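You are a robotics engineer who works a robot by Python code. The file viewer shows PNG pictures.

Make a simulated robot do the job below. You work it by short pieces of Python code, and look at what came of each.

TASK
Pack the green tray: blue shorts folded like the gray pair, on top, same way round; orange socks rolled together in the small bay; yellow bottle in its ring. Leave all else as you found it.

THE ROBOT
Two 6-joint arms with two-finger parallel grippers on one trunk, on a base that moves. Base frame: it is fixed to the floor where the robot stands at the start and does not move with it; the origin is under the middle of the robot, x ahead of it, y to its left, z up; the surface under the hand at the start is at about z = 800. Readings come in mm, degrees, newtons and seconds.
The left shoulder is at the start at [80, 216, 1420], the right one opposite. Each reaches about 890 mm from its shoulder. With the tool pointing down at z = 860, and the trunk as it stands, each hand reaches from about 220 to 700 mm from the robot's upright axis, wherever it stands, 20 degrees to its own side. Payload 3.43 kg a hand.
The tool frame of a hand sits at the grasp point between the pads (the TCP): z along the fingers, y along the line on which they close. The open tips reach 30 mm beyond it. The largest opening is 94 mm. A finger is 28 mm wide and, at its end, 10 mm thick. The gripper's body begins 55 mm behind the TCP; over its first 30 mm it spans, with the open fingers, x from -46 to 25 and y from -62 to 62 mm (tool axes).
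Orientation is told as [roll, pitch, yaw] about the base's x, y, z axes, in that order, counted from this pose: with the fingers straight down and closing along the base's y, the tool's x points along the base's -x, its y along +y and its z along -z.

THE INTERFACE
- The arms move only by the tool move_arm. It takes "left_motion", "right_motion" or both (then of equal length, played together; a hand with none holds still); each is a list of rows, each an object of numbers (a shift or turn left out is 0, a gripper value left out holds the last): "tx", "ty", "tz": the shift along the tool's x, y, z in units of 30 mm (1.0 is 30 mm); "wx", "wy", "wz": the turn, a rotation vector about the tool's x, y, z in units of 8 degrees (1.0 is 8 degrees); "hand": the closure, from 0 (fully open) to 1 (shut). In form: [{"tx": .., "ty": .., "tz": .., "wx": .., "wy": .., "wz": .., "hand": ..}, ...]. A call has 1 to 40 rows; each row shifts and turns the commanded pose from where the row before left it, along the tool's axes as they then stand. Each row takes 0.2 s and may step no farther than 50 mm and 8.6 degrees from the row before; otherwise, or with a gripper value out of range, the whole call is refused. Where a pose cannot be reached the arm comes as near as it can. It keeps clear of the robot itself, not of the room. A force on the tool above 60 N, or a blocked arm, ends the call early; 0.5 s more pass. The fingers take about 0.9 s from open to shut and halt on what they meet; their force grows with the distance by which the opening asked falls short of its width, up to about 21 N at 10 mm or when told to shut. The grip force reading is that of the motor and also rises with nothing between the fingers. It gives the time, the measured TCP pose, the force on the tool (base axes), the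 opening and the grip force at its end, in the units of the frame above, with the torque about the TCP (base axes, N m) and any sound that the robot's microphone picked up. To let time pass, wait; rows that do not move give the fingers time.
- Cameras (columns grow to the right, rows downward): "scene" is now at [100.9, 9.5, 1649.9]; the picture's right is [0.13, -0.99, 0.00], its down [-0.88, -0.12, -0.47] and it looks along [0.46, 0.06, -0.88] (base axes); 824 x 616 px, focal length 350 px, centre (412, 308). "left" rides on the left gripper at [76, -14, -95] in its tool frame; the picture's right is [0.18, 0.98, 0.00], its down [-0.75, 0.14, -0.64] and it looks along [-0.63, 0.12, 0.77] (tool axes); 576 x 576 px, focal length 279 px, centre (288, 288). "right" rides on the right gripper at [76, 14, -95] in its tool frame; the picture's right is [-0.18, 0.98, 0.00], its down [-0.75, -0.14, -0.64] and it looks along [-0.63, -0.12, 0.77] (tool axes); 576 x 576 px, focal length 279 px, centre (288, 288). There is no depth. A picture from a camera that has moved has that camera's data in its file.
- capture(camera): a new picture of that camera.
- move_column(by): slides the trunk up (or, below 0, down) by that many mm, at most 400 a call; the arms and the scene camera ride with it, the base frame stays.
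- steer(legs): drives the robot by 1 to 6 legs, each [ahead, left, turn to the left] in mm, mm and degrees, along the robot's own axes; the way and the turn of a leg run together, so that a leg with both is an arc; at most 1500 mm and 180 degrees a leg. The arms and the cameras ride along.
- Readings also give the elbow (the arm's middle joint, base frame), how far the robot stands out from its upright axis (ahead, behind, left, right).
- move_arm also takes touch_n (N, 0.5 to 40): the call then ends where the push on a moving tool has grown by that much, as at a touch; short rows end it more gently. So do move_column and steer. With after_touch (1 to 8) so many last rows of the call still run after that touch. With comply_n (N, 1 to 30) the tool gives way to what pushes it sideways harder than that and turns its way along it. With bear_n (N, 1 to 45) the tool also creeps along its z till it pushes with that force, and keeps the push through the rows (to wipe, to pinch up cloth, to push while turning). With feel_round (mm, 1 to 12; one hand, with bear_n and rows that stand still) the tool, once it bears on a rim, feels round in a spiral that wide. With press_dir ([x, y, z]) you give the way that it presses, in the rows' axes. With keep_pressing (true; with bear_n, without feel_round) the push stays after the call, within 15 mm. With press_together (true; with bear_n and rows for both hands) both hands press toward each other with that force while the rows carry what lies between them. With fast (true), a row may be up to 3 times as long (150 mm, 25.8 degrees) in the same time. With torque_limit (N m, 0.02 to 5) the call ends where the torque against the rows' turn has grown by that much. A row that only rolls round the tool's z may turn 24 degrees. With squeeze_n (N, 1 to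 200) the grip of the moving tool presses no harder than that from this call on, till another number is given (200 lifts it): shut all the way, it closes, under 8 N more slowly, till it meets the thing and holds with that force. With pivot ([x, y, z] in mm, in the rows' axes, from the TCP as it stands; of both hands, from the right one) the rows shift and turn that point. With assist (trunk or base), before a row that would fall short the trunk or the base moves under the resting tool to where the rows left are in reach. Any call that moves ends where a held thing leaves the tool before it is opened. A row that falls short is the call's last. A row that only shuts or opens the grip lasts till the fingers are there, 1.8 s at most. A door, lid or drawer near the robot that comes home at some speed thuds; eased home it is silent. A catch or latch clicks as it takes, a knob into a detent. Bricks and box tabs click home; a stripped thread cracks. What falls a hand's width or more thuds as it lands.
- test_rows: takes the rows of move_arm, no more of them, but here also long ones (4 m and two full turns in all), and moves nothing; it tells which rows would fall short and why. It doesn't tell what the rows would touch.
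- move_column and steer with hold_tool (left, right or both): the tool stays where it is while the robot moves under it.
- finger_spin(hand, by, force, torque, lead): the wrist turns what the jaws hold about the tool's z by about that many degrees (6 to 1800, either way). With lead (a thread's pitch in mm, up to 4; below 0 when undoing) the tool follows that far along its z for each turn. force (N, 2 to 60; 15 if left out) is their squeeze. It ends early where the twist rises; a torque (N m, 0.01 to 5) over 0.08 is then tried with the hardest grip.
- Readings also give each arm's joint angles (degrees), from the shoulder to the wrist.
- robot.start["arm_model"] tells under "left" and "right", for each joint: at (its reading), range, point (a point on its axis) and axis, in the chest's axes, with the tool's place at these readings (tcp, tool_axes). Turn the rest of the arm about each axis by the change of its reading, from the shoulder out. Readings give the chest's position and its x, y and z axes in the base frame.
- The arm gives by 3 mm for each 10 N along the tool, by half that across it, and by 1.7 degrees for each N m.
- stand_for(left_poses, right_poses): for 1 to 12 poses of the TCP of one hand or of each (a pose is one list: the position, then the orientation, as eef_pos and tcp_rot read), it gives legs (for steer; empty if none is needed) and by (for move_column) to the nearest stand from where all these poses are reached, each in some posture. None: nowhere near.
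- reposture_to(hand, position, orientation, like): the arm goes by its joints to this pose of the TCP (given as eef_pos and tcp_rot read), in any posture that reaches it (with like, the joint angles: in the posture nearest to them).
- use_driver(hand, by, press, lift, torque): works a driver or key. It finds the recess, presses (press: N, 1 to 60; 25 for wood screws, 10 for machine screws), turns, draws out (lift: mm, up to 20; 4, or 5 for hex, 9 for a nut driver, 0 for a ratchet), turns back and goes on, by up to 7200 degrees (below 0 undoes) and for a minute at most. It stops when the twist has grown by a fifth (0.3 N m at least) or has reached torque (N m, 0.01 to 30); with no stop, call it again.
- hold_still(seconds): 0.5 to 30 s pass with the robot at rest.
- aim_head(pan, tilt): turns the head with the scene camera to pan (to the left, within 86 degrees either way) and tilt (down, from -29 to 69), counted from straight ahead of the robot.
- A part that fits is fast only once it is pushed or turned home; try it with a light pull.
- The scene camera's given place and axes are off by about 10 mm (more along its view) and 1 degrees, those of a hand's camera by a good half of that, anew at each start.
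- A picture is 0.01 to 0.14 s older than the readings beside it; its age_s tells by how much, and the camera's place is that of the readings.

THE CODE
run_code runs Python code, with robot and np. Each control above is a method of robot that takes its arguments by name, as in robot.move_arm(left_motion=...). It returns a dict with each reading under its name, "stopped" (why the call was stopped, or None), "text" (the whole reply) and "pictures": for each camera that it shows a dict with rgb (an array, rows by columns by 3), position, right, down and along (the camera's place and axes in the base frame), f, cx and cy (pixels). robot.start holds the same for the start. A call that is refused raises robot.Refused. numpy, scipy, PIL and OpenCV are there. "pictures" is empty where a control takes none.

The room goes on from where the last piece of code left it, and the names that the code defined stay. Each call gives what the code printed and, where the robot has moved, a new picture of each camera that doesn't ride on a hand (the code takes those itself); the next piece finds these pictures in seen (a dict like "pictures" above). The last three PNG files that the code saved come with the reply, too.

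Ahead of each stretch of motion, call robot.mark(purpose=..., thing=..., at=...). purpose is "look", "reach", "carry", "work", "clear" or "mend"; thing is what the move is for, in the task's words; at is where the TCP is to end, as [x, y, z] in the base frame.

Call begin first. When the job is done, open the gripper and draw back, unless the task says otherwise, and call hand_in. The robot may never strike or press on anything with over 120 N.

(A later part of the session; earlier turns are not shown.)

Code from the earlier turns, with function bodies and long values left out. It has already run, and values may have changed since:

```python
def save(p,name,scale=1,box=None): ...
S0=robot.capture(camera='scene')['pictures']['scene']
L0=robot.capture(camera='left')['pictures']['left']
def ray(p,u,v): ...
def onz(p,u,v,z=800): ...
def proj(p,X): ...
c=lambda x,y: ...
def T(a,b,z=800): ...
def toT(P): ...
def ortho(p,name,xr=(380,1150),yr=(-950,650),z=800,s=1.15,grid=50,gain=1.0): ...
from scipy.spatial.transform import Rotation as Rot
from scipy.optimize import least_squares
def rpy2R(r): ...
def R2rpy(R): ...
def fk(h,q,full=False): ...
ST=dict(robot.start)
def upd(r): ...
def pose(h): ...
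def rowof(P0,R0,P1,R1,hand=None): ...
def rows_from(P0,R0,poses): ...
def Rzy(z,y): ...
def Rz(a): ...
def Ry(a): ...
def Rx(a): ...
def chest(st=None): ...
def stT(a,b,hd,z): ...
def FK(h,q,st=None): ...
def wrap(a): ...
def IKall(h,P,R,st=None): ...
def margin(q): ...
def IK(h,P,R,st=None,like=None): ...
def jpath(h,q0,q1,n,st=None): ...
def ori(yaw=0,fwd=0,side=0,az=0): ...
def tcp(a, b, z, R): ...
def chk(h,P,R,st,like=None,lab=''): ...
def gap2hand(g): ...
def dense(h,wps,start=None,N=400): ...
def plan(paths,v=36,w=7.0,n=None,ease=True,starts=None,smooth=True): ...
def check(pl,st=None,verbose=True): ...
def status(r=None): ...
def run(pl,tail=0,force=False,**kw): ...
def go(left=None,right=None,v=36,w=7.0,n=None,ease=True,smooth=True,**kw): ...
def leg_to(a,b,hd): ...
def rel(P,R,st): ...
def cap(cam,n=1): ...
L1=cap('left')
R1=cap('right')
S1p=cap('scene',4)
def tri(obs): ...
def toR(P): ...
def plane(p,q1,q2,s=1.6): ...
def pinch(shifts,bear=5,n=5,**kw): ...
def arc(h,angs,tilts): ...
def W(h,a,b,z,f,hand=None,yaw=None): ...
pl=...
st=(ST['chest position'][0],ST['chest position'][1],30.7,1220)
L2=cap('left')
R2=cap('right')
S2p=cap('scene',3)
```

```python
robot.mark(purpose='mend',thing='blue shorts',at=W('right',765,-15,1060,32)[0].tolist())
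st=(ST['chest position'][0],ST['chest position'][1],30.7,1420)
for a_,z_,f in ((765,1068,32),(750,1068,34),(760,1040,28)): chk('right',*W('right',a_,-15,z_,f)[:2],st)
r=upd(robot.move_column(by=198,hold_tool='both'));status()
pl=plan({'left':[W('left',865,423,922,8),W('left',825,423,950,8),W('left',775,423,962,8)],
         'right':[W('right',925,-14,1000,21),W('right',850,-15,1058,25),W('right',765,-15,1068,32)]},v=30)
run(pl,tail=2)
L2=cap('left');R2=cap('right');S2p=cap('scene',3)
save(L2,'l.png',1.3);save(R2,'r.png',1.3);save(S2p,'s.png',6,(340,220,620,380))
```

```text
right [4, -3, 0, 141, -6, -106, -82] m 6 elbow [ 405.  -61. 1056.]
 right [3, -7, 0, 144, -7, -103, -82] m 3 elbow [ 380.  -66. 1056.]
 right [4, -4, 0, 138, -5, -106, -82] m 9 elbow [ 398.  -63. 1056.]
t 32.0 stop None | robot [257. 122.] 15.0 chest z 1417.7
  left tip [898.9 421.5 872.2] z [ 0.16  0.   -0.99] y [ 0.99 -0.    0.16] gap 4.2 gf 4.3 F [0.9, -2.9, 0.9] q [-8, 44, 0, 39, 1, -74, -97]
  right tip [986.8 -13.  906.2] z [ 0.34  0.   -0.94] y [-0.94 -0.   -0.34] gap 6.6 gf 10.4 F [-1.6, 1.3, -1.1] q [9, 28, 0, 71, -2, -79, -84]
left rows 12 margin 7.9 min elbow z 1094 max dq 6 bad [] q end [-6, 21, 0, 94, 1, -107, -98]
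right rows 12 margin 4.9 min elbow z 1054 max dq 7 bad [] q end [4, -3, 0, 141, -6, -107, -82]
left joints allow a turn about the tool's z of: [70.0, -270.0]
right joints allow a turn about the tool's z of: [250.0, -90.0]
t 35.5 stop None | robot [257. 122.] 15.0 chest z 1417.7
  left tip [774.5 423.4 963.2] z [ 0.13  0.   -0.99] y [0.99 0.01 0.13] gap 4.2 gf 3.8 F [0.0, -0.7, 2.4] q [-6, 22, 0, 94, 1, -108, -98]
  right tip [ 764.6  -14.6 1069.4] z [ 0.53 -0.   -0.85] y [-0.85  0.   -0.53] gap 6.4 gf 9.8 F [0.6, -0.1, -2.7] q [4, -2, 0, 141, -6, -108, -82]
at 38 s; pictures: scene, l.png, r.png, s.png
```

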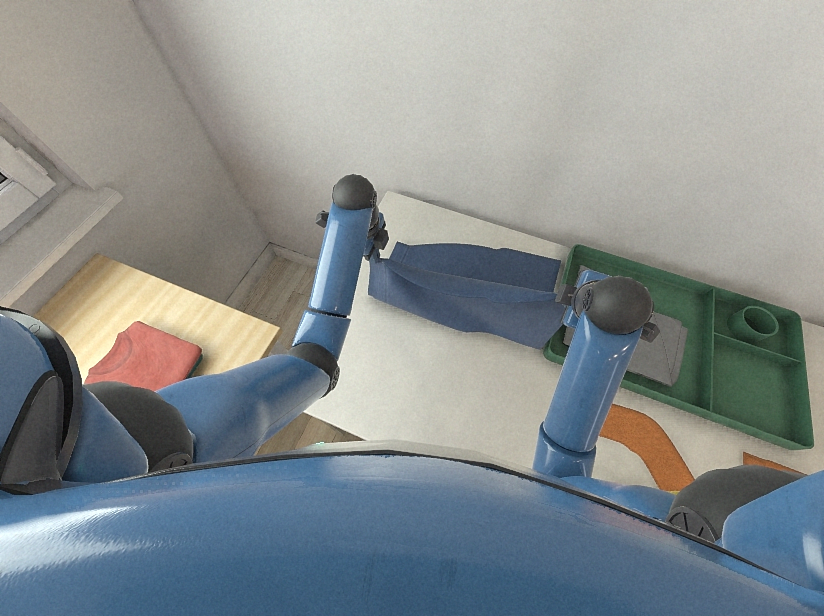

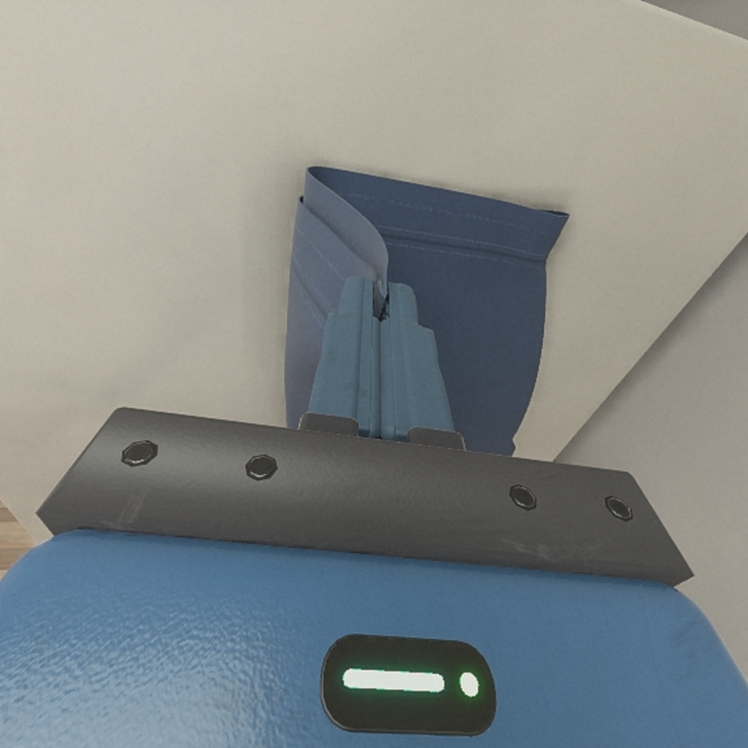

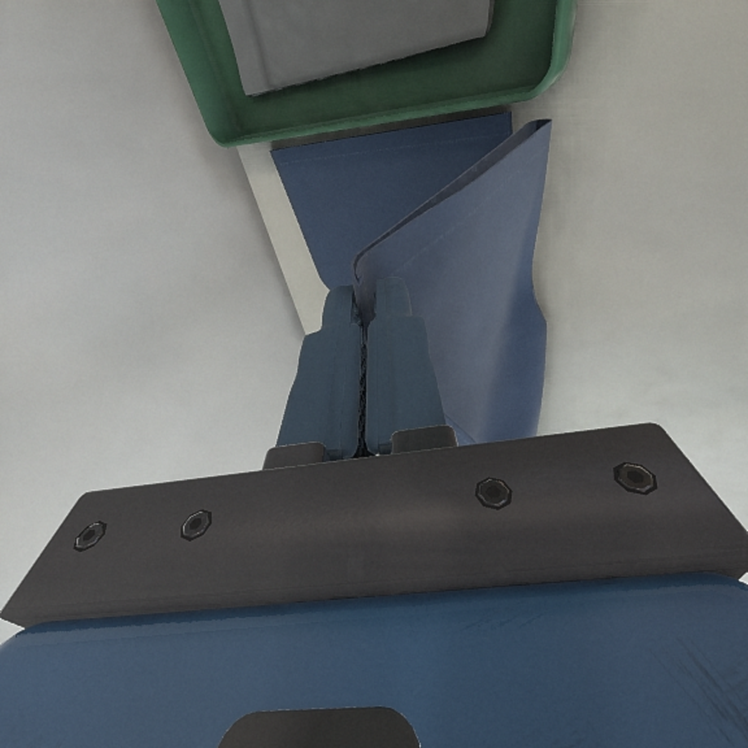

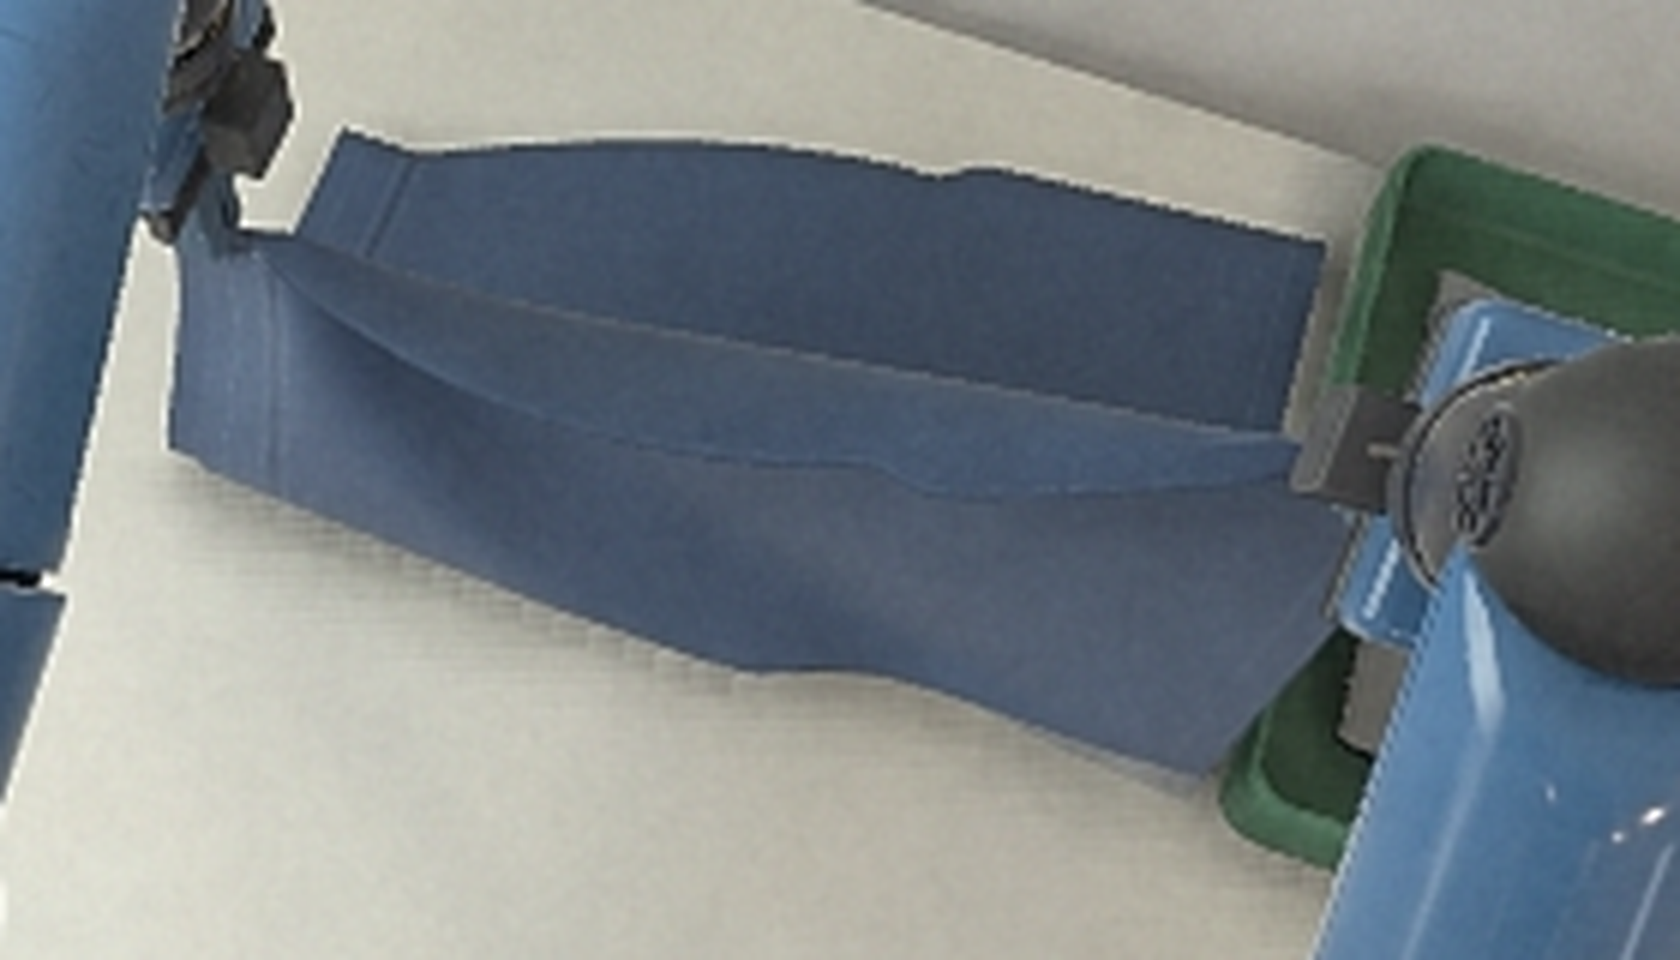

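```python
robot.mark(purpose='work',thing='blue shorts',at=W('right',1045,-15,815,5)[0].tolist())
pl=plan({'left':[W('left',783,423,956,8),W('left',792,423,945,8),W('left',825,423,922,8)],
         'right':[W('right',783,-16,1048,29),W('right',792,-16,1015,25),W('right',850,-16,972,21)]},v=16)
run(pl)
L2=cap('left');R2=cap('right');S2p=cap('scene',3)
save(R2,'r.png',1.3);ortho(S2p,'o.png',xr=(700,1180),yr=(-120,520),s=2.2,grid=50,z=806,gain=1.4)
```

```text
left rows 10 margin 7.9 min elbow z 1095 max dq 3 bad [] q end [-7, 28, 0, 76, 1, -96, -98]
right rows 10 margin 7.0 min elbow z 1054 max dq 4 bad [] q end [7, 8, 0, 112, -3, -99, -84]
left joints allow a turn about the tool's z of: [70.0, -270.0]
right joints allow a turn about the tool's z of: [250.0, -80.0]
t 40.2 stop None | robot [257. 122.] 15.0 chest z 1417.7
  left tip [825.1 422.  921.8] z [ 0.14  0.   -0.99] y [ 0.99 -0.    0.14] gap 4.2 gf 4.0 F [0.3, -1.4, 0.4] q [-7, 28, 0, 76, 1, -96, -98]
  right tip [849.9 -15.9 971.5] z [ 0.36  0.   -0.93] y [-0.93  0.   -0.36] gap 6.5 gf 10.9 F [0.1, -0.1, -1.5] q [8, 8, 0, 112, -2, -99, -84]
at 40 s; pictures: scene, r.png, o.png
```

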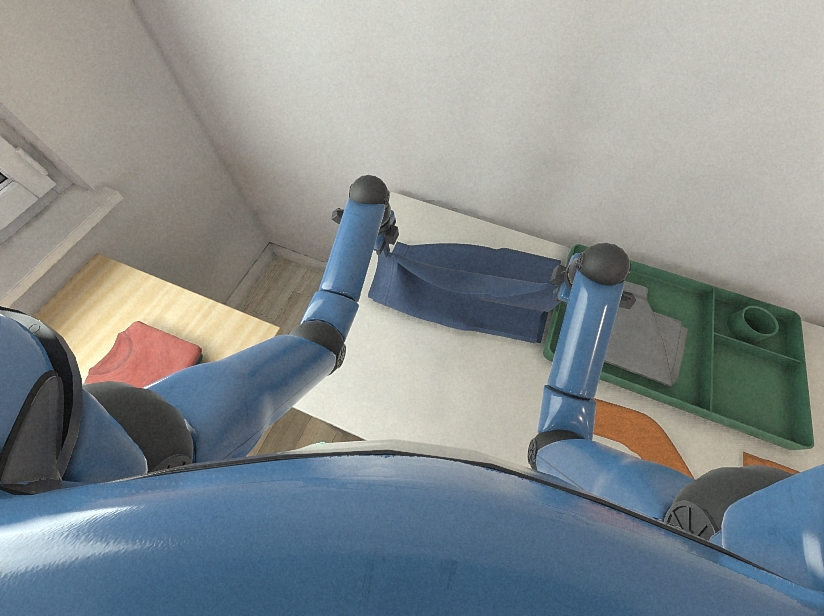

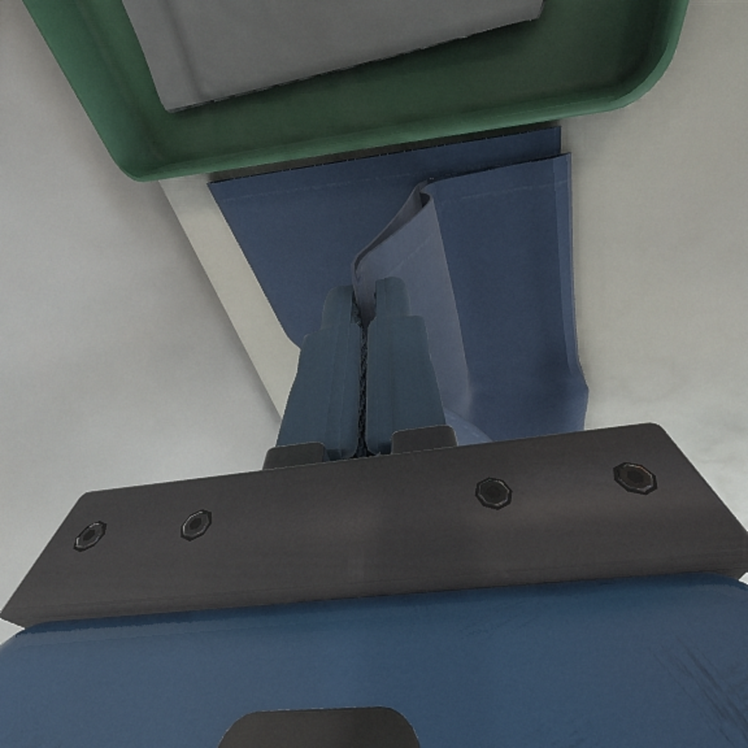

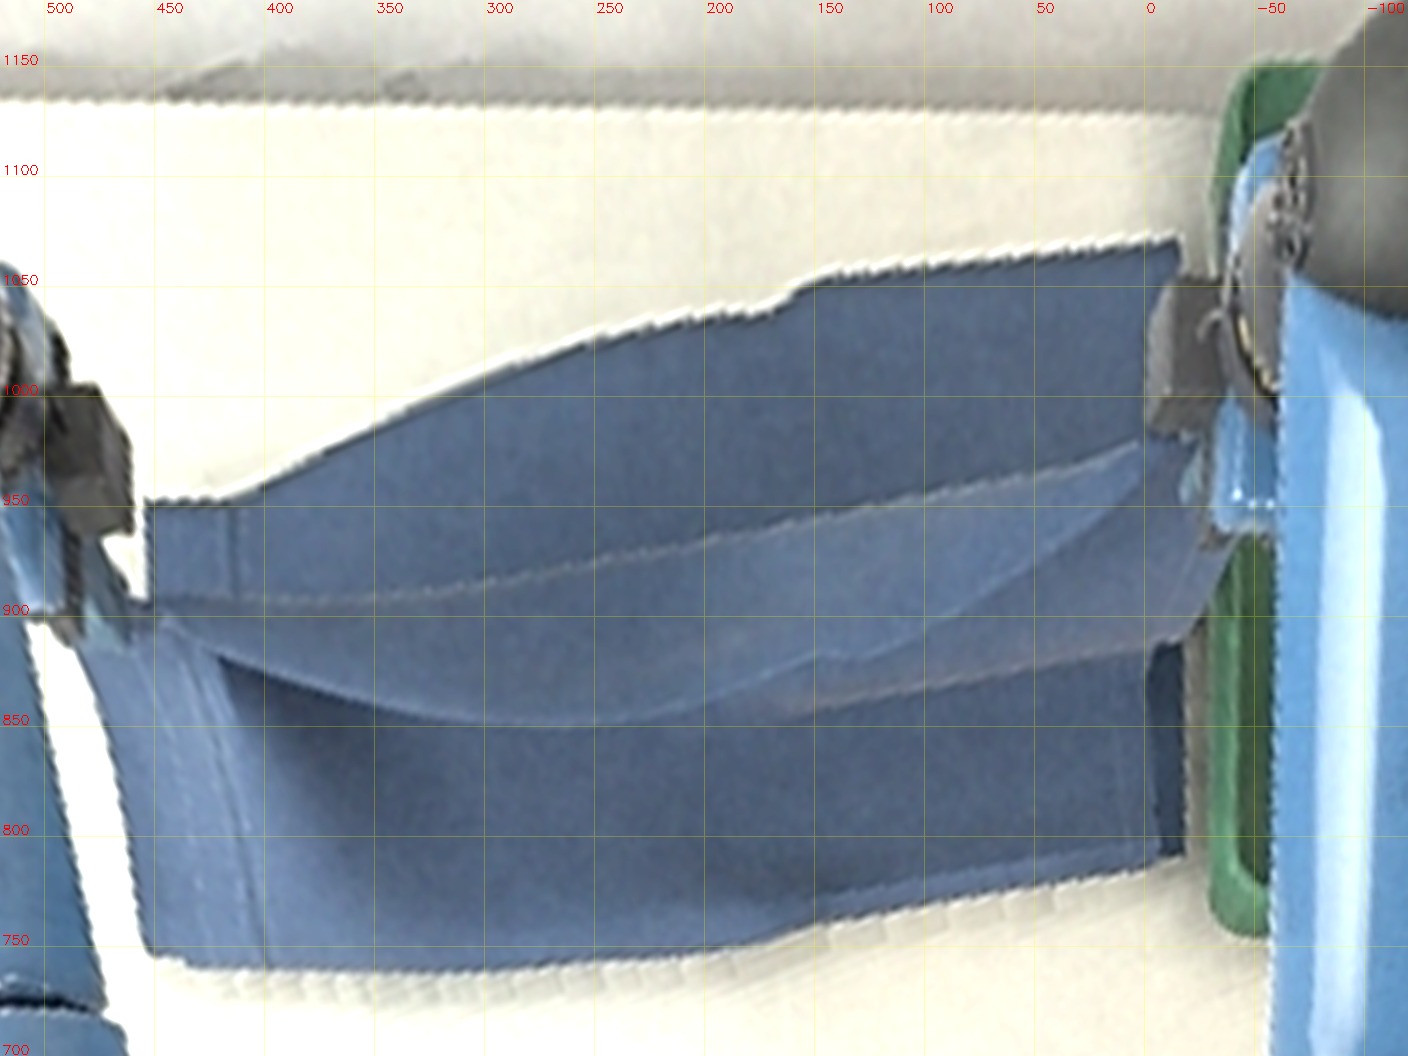

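```python
pl=plan({'left':[W('left',868,422,892,10),W('left',900,422,860,13)],
         'right':[W('right',930,-17,925,19),W('right',1000,-17,872,19)]},v=24)
run(pl)
r=upd(robot.move_column(by=-200,hold_tool='both'));status()
pl=plan({'left':[W('left',918,422,836,6),W('left',926,422,818,2)],
         'right':[W('right',1032,-17,842,9),W('right',1046,-17,818,3)]},v=16,w=4)
run(pl)
L2=cap('left');R2=cap('right');S2p=cap('scene',3)
save(L2,'l.png',1.3);save(R2,'r.png',1.3);ortho(S2p,'o.png',xr=(700,1180),yr=(-120,520),s=2.2,grid=50,z=806,gain=1.4)
```

```text
left rows 10 margin 20.4 min elbow z 1117 max dq 4 bad [] q end [-8, 41, 0, 42, 2, -70, -97]
right rows 10 margin 17.1 min elbow z 1065 max dq 7 bad [] q end [10, 31, 0, 59, -2, -72, -85]
left joints allow a turn about the tool's z of: [70.0, -270.0]
right joints allow a turn about the tool's z of: [250.0, -80.0]
t 42.8 stop None | robot [257. 122.] 15.0 chest z 1417.7
  left tip [900.2 422.3 860.9] z [ 0.23 -0.   -0.97] y [0.97 0.   0.23] gap 4.2 gf 3.8 F [1.3, -0.1, 1.1] q [-8, 40, 0, 42, 2, -70, -97]
  right tip [999.7 -17.4 871.7] z [ 0.32 -0.   -0.95] y [-0.95 -0.   -0.32] gap 6.4 gf 9.9 F [0.5, 1.7, -0.5] q [10, 32, 0, 59, -2, -72, -85]
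t 46.6 stop None | robot [257. 122.] 15.0 chest z 1218.2
  left tip [900.8 421.9 861.8] z [ 0.23 -0.   -0.97] y [0.97 0.   0.23] gap 4.2 gf 4.3 F [0.7, -0.1, 0.5] q [-8, 43, 0, 74, 2, -104, -96]
  right tip [1000.4  -16.5  871.9] z [ 0.32 -0.   -0.95] y [-0.95 -0.   -0.32] gap 6.4 gf 9.9 F [0.3, 1.5, -0.5] q [10, 38, 0, 85, -2, -104, -86]
left rows 7 margin 11.2 min elbow z 983 max dq 7 bad [] q end [-9, 57, 0, 40, 0, -95, -96]
right rows 7 margin 11.4 min elbow z 960 max dq 9 bad [] q end [11, 58, 0, 37, 0, -92, -86]
left joints allow a turn about the tool's z of: [70.0, -260.0]
right joints allow a turn about the tool's z of: [250.0, -80.0]
t 48.9 stop None | robot [257. 122.] 15.0 chest z 1218.2
  left tip [925.3 421.9 817.3] z [ 0.03 -0.   -1.  ] y [1.   0.   0.03] gap 4.3 gf 4.2 F [0.2, -0.6, 0.9] q [-8, 57, 0, 40, 0, -95, -96]
  right tip [1045.7  -17.4  817.6] z [ 0.05  0.   -1.  ] y [-1.    0.   -0.05] gap 6.3 gf 9.4 F [-0.4, 1.2, -0.3] q [11, 58, 0, 37, 0, -92, -86]
at 49 s; pictures: scene, l.png, r.png, o.png
```

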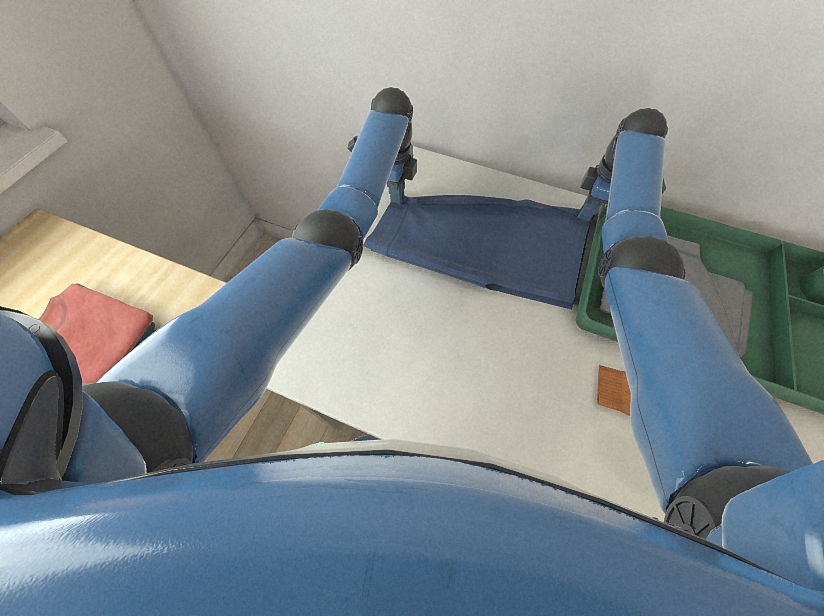

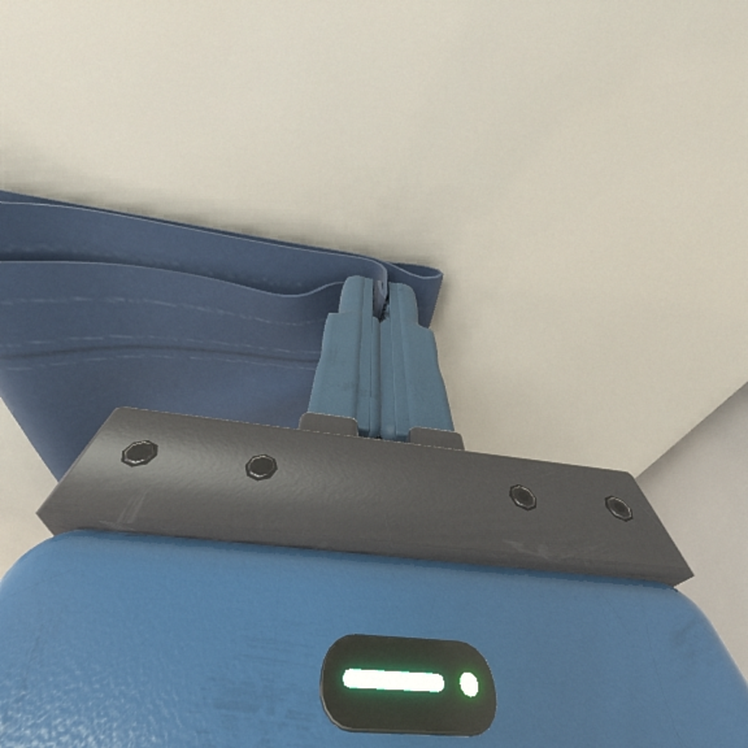

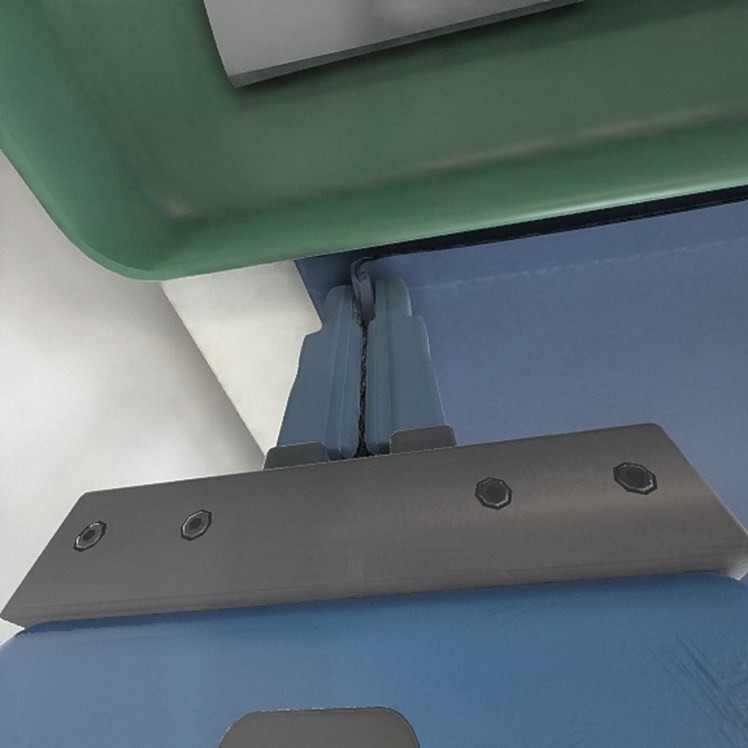

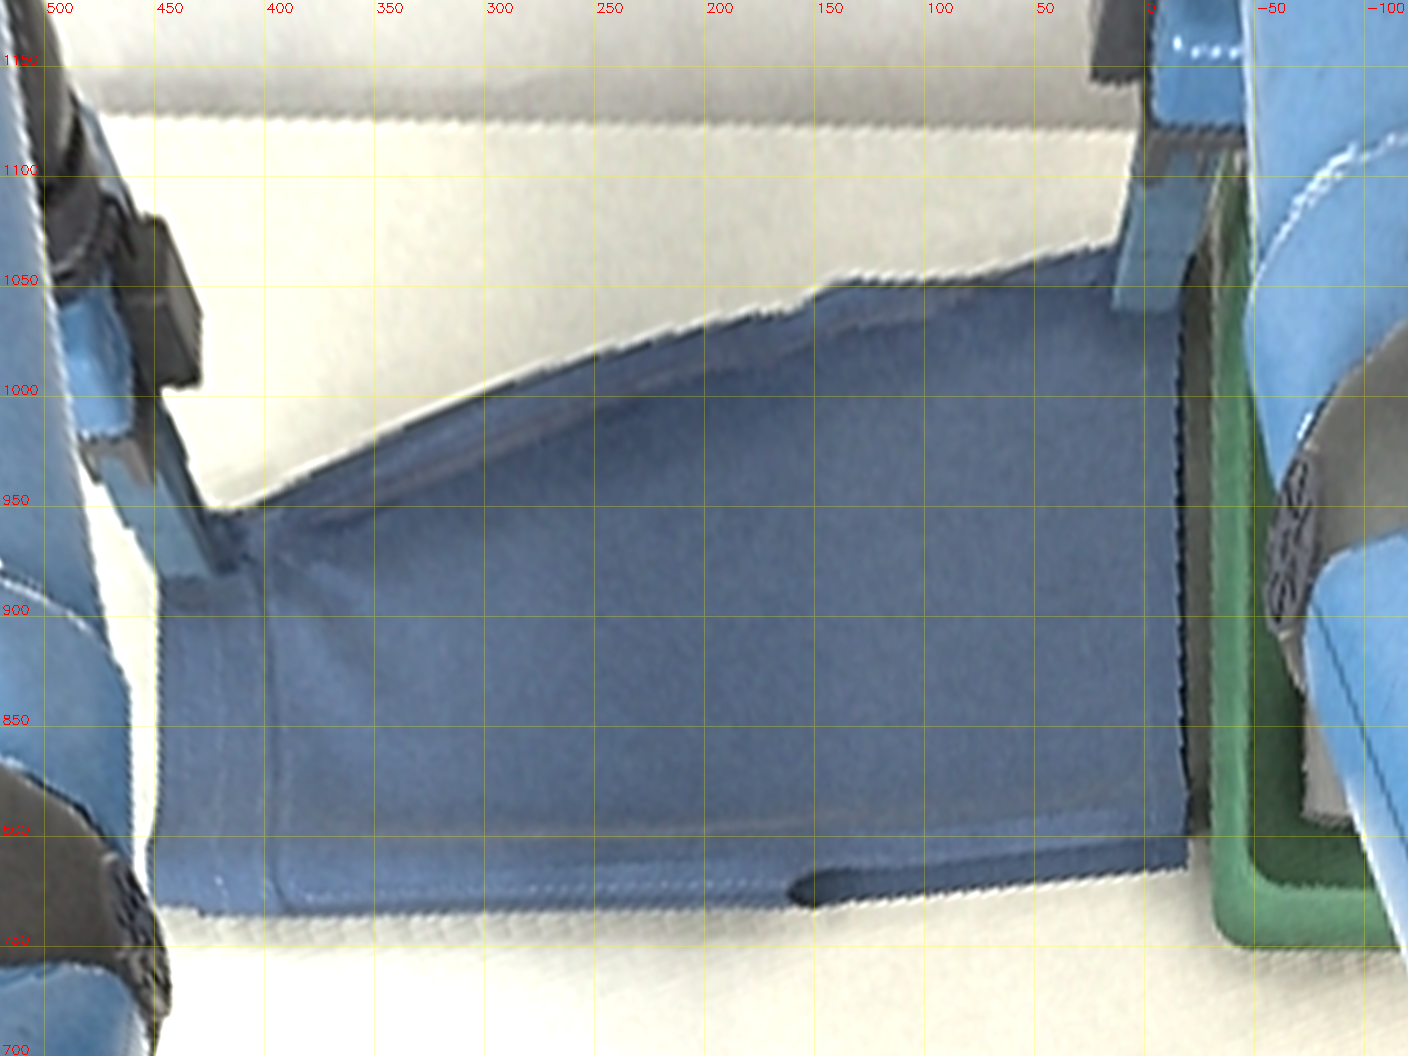

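```python
BF=163
def testplan(pl):
    rows={h+'_motion':rows_from(*pose(h),ps) for h,ps in pl.items()}
    t=robot.test_rows(**rows)['text']; print(t[:420]); return t
def segdist(p0,p1,q0,q1):
    s=np.linspace(0,1,25)[:,None];P=p0+(p1-p0)*s;Q=q0+(q1-q0)*s
    return np.linalg.norm(P[:,None]-Q[None],axis=2).min()
def links(h,P,R,st=None,like=None):
    q=IK(h,P,R,st,like)
    if q is None: return None
    _,_,E,Wr=FK(h,q,st);C,RC=chest(st);S=C+RC@np.array([79.7,215.65*(1 if h=='left' else -1),0])
    return [(S,E),(E,Wr),(Wr,P-55*R[:,2])]
def armgap(l,r,st=None):
    a_=links('left',l[0],l[1],st);b_=links('right',r[0],r[1],st)
    if a_ is None or b_ is None: return None
    return round(min(segdist(*x,*y) for x in a_ for y in b_))
g76=gap2hand(76)
for fl,fr in ((20,10),(30,10),(40,10),(30,6),(40,20)):
    l=W('left',815,BF,812,fl,g76,0);r_=W('right',1010,BF,812,fr,g76,0)
    print(fl,fr,'gap',armgap(l,r_))
    if armgap(l,r_) is None: continue
    pl=plan({'left':[W('left',925,422,880,10,g76),W('left',815,BF+60,880,fl,g76,0),l],'right':[W('right',1040,-17,880,12,g76),W('right',1010,BF,880,fr+3,g76,0),r_]})
    check(pl);testplan(pl)
```

```text
20 10 gap 84
left rows 21 margin 3.4 min elbow z 913 max dq 9 bad [] q end [-37, 27, 0, 91, -8, -100, 20]
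right rows 21 margin 11.1 min elbow z 1003 max dq 8 bad [] q end [-7, 51, 0, 49, -4, -91, 21]
left hand would fall short: row 21 (row 21: the arm would meet the other arm; short by 6.0 mm and 0.0 degrees; another posture of the arm reaches the last pose; with assist the robot looks for a place from which the rows are in reach)
30 10 gap 99
left rows 21 margin 8.9 min elbow z 894 max dq 9 bad [] q end [-39, 21, 0, 98, -12, -91, 21]
right rows 21 margin 11.0 min elbow z 1003 max dq 8 bad [] q end [-7, 51, 0, 49, -4, -91, 21]
every row is in reach
40 10 gap 116
left rows 21 margin 11.4 min elbow z 879 max dq 9 bad [] q end [-41, 15, 0, 102, -17, -81, 23]
right rows 21 margin 11.0 min elbow z 1003 max dq 8 bad [] q end [-7, 51, 0, 49, -4, -91, 21]
every row is in reach
30 6 gap 107
left rows 21 margin 8.9 min elbow z 894 max dq 9 bad [] q end [-39, 21, 0, 98, -12, -91, 21]
right rows 21 margin 10.4 min elbow z 1008 max dq 8 bad [] q end [-6, 56, 0, 41, -2, -91, 21]
every row is in reach
40 20 gap 98
left rows 21 margin 11.4 min elbow z 879 max dq 9 bad [] q end [-41, 15, 0, 102, -17, -81, 23]
right rows 21 margin 12.2 min elbow z 977 max dq 8 bad [] q end [-8, 43, 0, 64, -8, -88, 22]
every row is in reach
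at 49 s; pictures: scene
```

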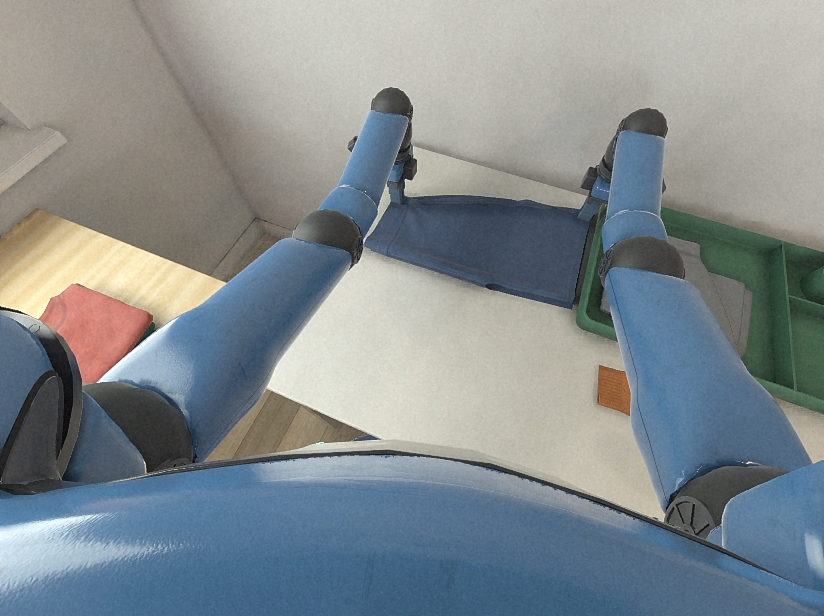

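```python
robot.mark(purpose='clear',thing='blue shorts',at=W('right',1040,-17,880,12)[0].tolist())
g40=gap2hand(44)
pl=plan({'left':[W('left',925,422,819,3,g40),W('left',928,422,840,5,g40),W('left',922,410,885,12,g76)],
         'right':[W('right',1045,-17,819,3,g40),W('right',1047,-16,840,5,g40),W('right',1038,-5,885,12,g76)]},v=24)
run(pl)
S3p=cap('scene',4);L3=cap('left');R3=cap('right')
save(L3,'l.png',1.3);save(R3,'r.png',1.3);ortho(S3p,'o.png',xr=(700,1180),yr=(-120,520),s=2.2,grid=50,z=808,gain=1.4)
```

```text
left rows 7 margin 10.8 min elbow z 1008 max dq 8 bad [] q end [-9, 49, 0, 67, 1, -104, -95]
right rows 7 margin 11.8 min elbow z 1014 max dq 9 bad [] q end [9, 50, 0, 65, -1, -103, -85]
left joints allow a turn about the tool's z of: [70.0, -260.0]
right joints allow a turn about the tool's z of: [250.0, -80.0]
t 51.0 stop None | robot [257. 122.] 15.0 chest z 1218.2
  left tip [922.  409.8 884.7] z [ 0.2  -0.   -0.98] y [0.98 0.   0.2 ] gap 76.1 gf 0.1 F [1.3, -3.2, 1.3] q [-9, 49, 0, 67, 1, -104, -95]
  right tip [1037.4   -4.6  885.3] z [ 0.21 -0.   -0.98] y [-0.98  0.   -0.21] gap 76.1 gf 0.0 F [-0.1, -0.1, -0.8] q [9, 50, 0, 66, -1, -103, -85]
at 51 s; pictures: scene, l.png, r.png, o.png
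```

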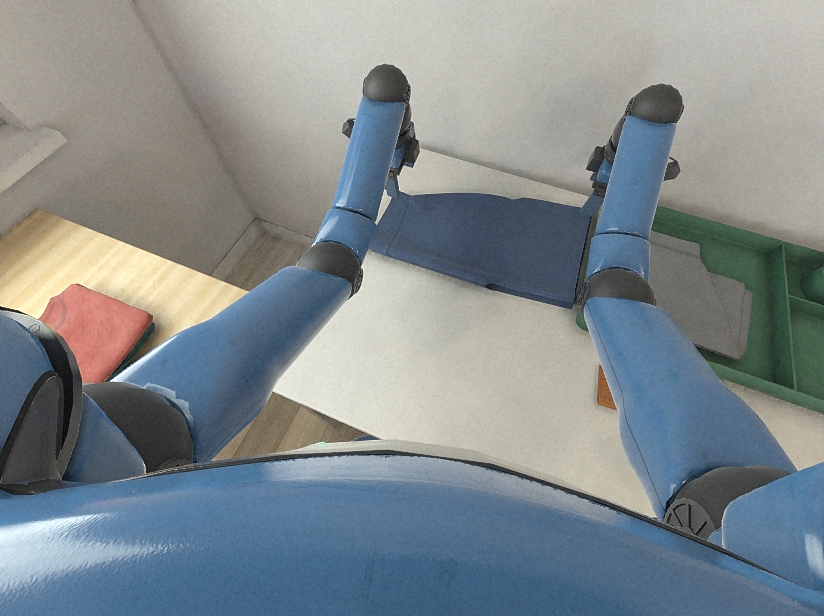

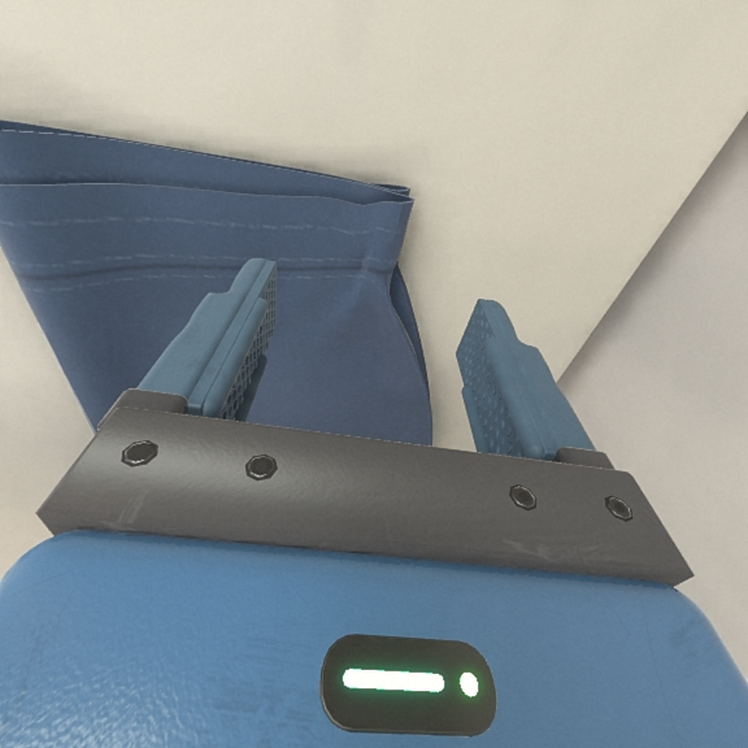

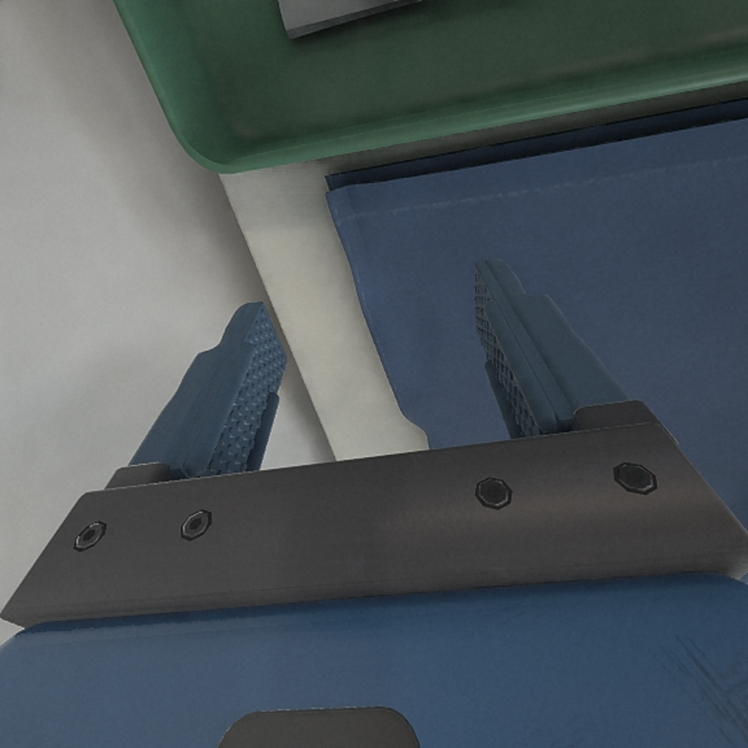

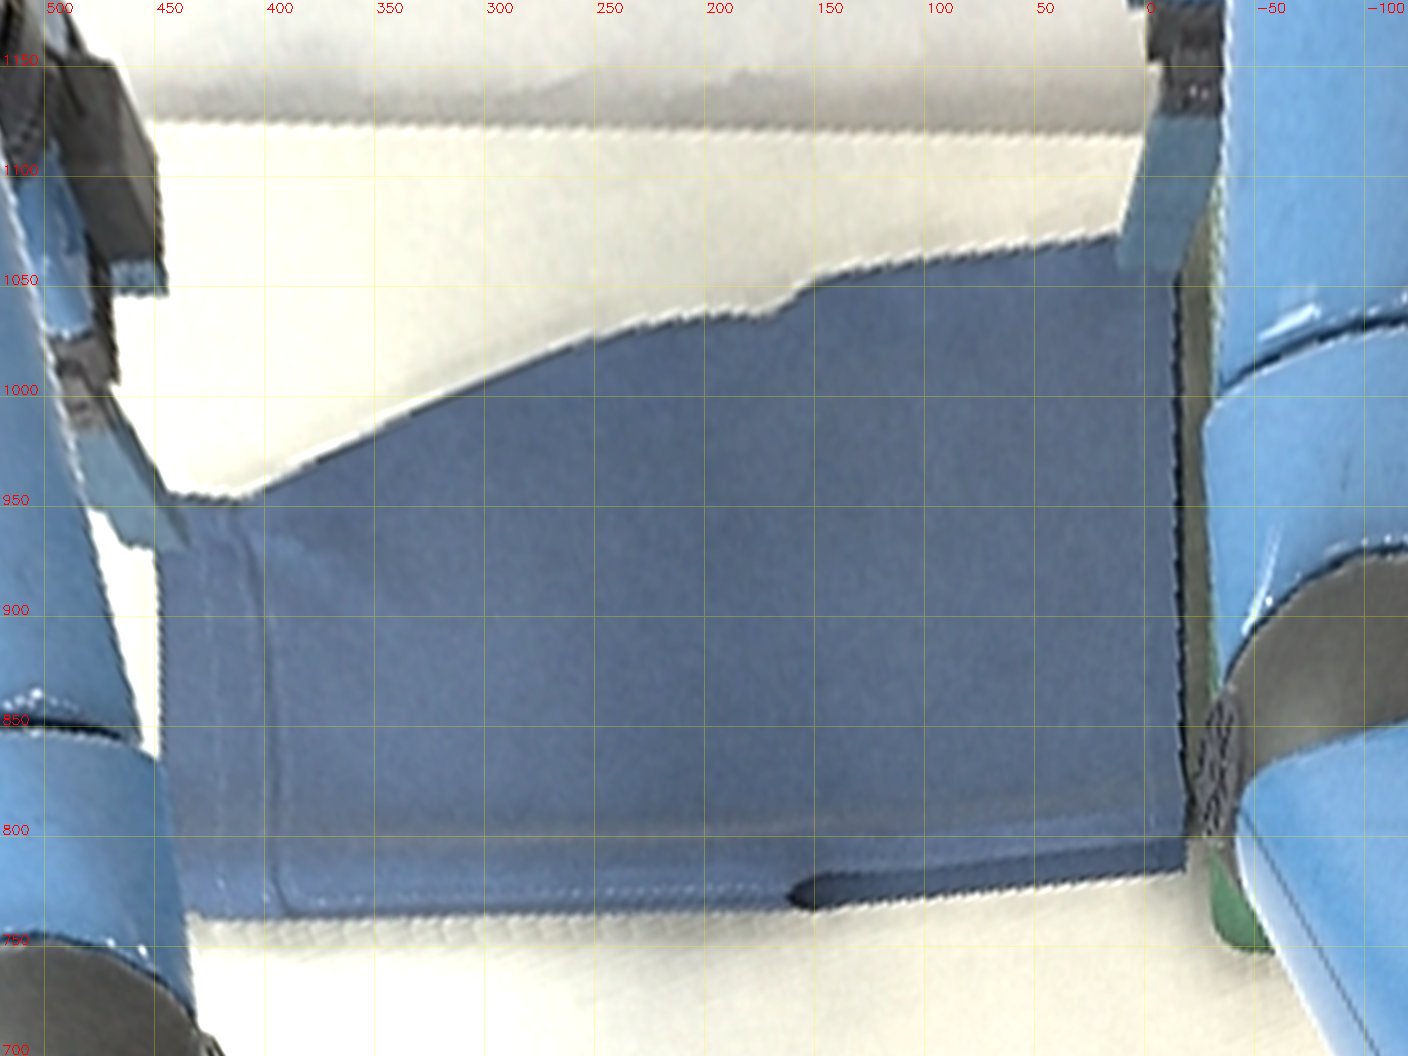

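```python
def o2px(p,px,py,xr,yr,s,z): return proj(p,T(xr[1]-py/s,yr[1]-px/s,z))
OB=[] # (cam,pic,uv,name)
o0=lambda p,x,y:o2px(p,x,y,(350,1200),(-1000,620),1.15,800)
for n,q in dict(wn=(197,718),wf=(188,257),cr=(531,497),hfo=(748,124),hni=(747,536),hno=(748,858),hfi=(748,457),s1f=(831,579),s1n=(839,668),s2f=(1307,561),s2n=(1306,648),FL=(60,60),gwl=(803,118),gwr=(1025,124),gnl=(805,428),t1a=(1243,787),t1b=(1204,819)).items(): OB.append(('scene',S0,o0(S0,*q),n))
for n,q in dict(wn=(190,726),wf=(187,265),cr=(523,505),hfo=(737,140),hni=(738,543),hfi=(736,467),s1f=(817,588),s2f=(1287,568),s2n=(1285,659),FL=(55,70),gwl=(795,132),gwr=(1014,142),gnl=(796,443),t1a=(1225,792),t1b=(1187,824)).items(): OB.append(('scene',S1p,o0(S1p,*q),n))
for n,q in dict(cr=(462,508),sc=(776,491),s1n=(33,371),s1f=(114,459),bn=(915,213)).items(): OB.append(('left',L0,np.array(q)/1.6,n))
for n,q in dict(wn=(459,260),sc=(765,393),bn=(446,338)).items(): OB.append(('left',L1,np.array(q)/1.6,n))
for n,q in dict(hno=(461,216),cr=(128,541)).items(): OB.append(('right',R1,np.array(q)/1.6,n))
OB.append(('right',R3,np.array((287,30))/1.3,'gwl'))
o2=lambda x,y:o2px(S2p,x,y,(700,1180),(-120,520),2.2,806)
OB.append(('scene',S2p,o2(1144,311),'fr'));OB.append(('scene',S2p,o2(191,577),'fl'));OB.append(('scene',S2p,o2(1303,815),'gnl'))
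FIX={'fr':T(1032.6,-17.4,817),'fl':T(913.2,421.9,817)}
names=sorted({o[3] for o in OB}-set(FIX))
zp={n:(805,2) for n in names}; zp['FL']=(800.3,0.5)
for n in ('gwl','gwr','gnl'): zp[n]=(818,8)
def corr(p,e):
    M=np.stack([p['right'],p['down'],p['along']],1); M2=M@Rot.from_rotvec(np.radians(e[3:])).as_matrix()
    q=dict(p); q['position']=p['position']+M@e[:3]; q['right'],q['down'],q['along']=M2.T; return q
cams=['scene','left','right']
def res(x):
    E={c_:x[6*i:6*i+6] for i,c_ in enumerate(cams)}; PT={n:x[18+3*i:21+3*i] for i,n in enumerate(names)}; PT.update(FIX)
    r=[]
    for c_,p,uv,n in OB: r+=list((proj(corr(p,E[c_]),PT[n])-uv)/(0.7 if c_=='scene' else 1.5))
    r+=list(E['scene']/np.array([7,7,12,.7,.7,.7]))
    for c_ in cams[1:]: r+=list(E[c_]/np.array([3.5,3.5,6,.4,.4,.4]))
    for n in names: r.append((PT[n][2]-zp[n][0])/zp[n][1])
    return np.array(r)
x0=np.r_[np.zeros(18),np.concatenate([onz(*(lambda o:(o[1],*o[2]))([o for o in OB if o[3]==n][0]),805) for n in names])]
sol=least_squares(res,x0,loss='soft_l1');x=sol.x
ERR={c_:x[6*i:6*i+6] for i,c_ in enumerate(cams)}
for c_ in cams: print(c_,ERR[c_].round(2))
for i,n in enumerate(names): print(n,toT(x[18+3*i:21+3*i]).round(),end='; ')
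print('\nrms',np.sqrt(np.mean(sol.fun[:2*len(OB)]**2)),np.abs(sol.fun[:2*len(OB)]).max())
ortho(corr(S3p,ERR['scene']),'o.png',xr=(700,1180),yr=(-420,520),s=1.9,grid=50,z=812,gain=1.3)
ortho(corr(S1p,ERR['scene']),'o2.png',xr=(700,1180),yr=(-680,0),s=2.4,grid=20,z=815,gain=1.3)
```

```text
scene [ -3.54  -3.1  -19.67  -0.64   0.85   0.18]
left [-0.06  4.06 -0.64 -0.1  -0.36 -0.15]
right [ 0.44  2.08  6.32 -0.16 -0.17  0.1 ]
FL [1137.  554.  800.]; bn [562. 400. 804.]; cr [755. 148. 805.]; gnl [803. -90. 816.]; gwl [1071.  -93.  816.]; gwr [1061. -282.  820.]; hfi [790. -41. 805.]; hfo [1077.  -44.  805.]; hni [722. -41. 805.]; hno [442. -37. 805.]; s1f [ 683. -112.  804.]; s1n [ 606. -119.  805.]; s2f [ 700. -533.  805.]; s2n [ 621. -531.  805.]; sc [758. 397. 806.]; t1a [ 501. -476.  805.]; t1b [ 473. -441.  805.]; wf [963. 441. 805.]; wn [562. 441. 806.]; 
rms 0.413931839069145 1.8770112644898114
at 51 s; pictures: o.png, o2.png
```

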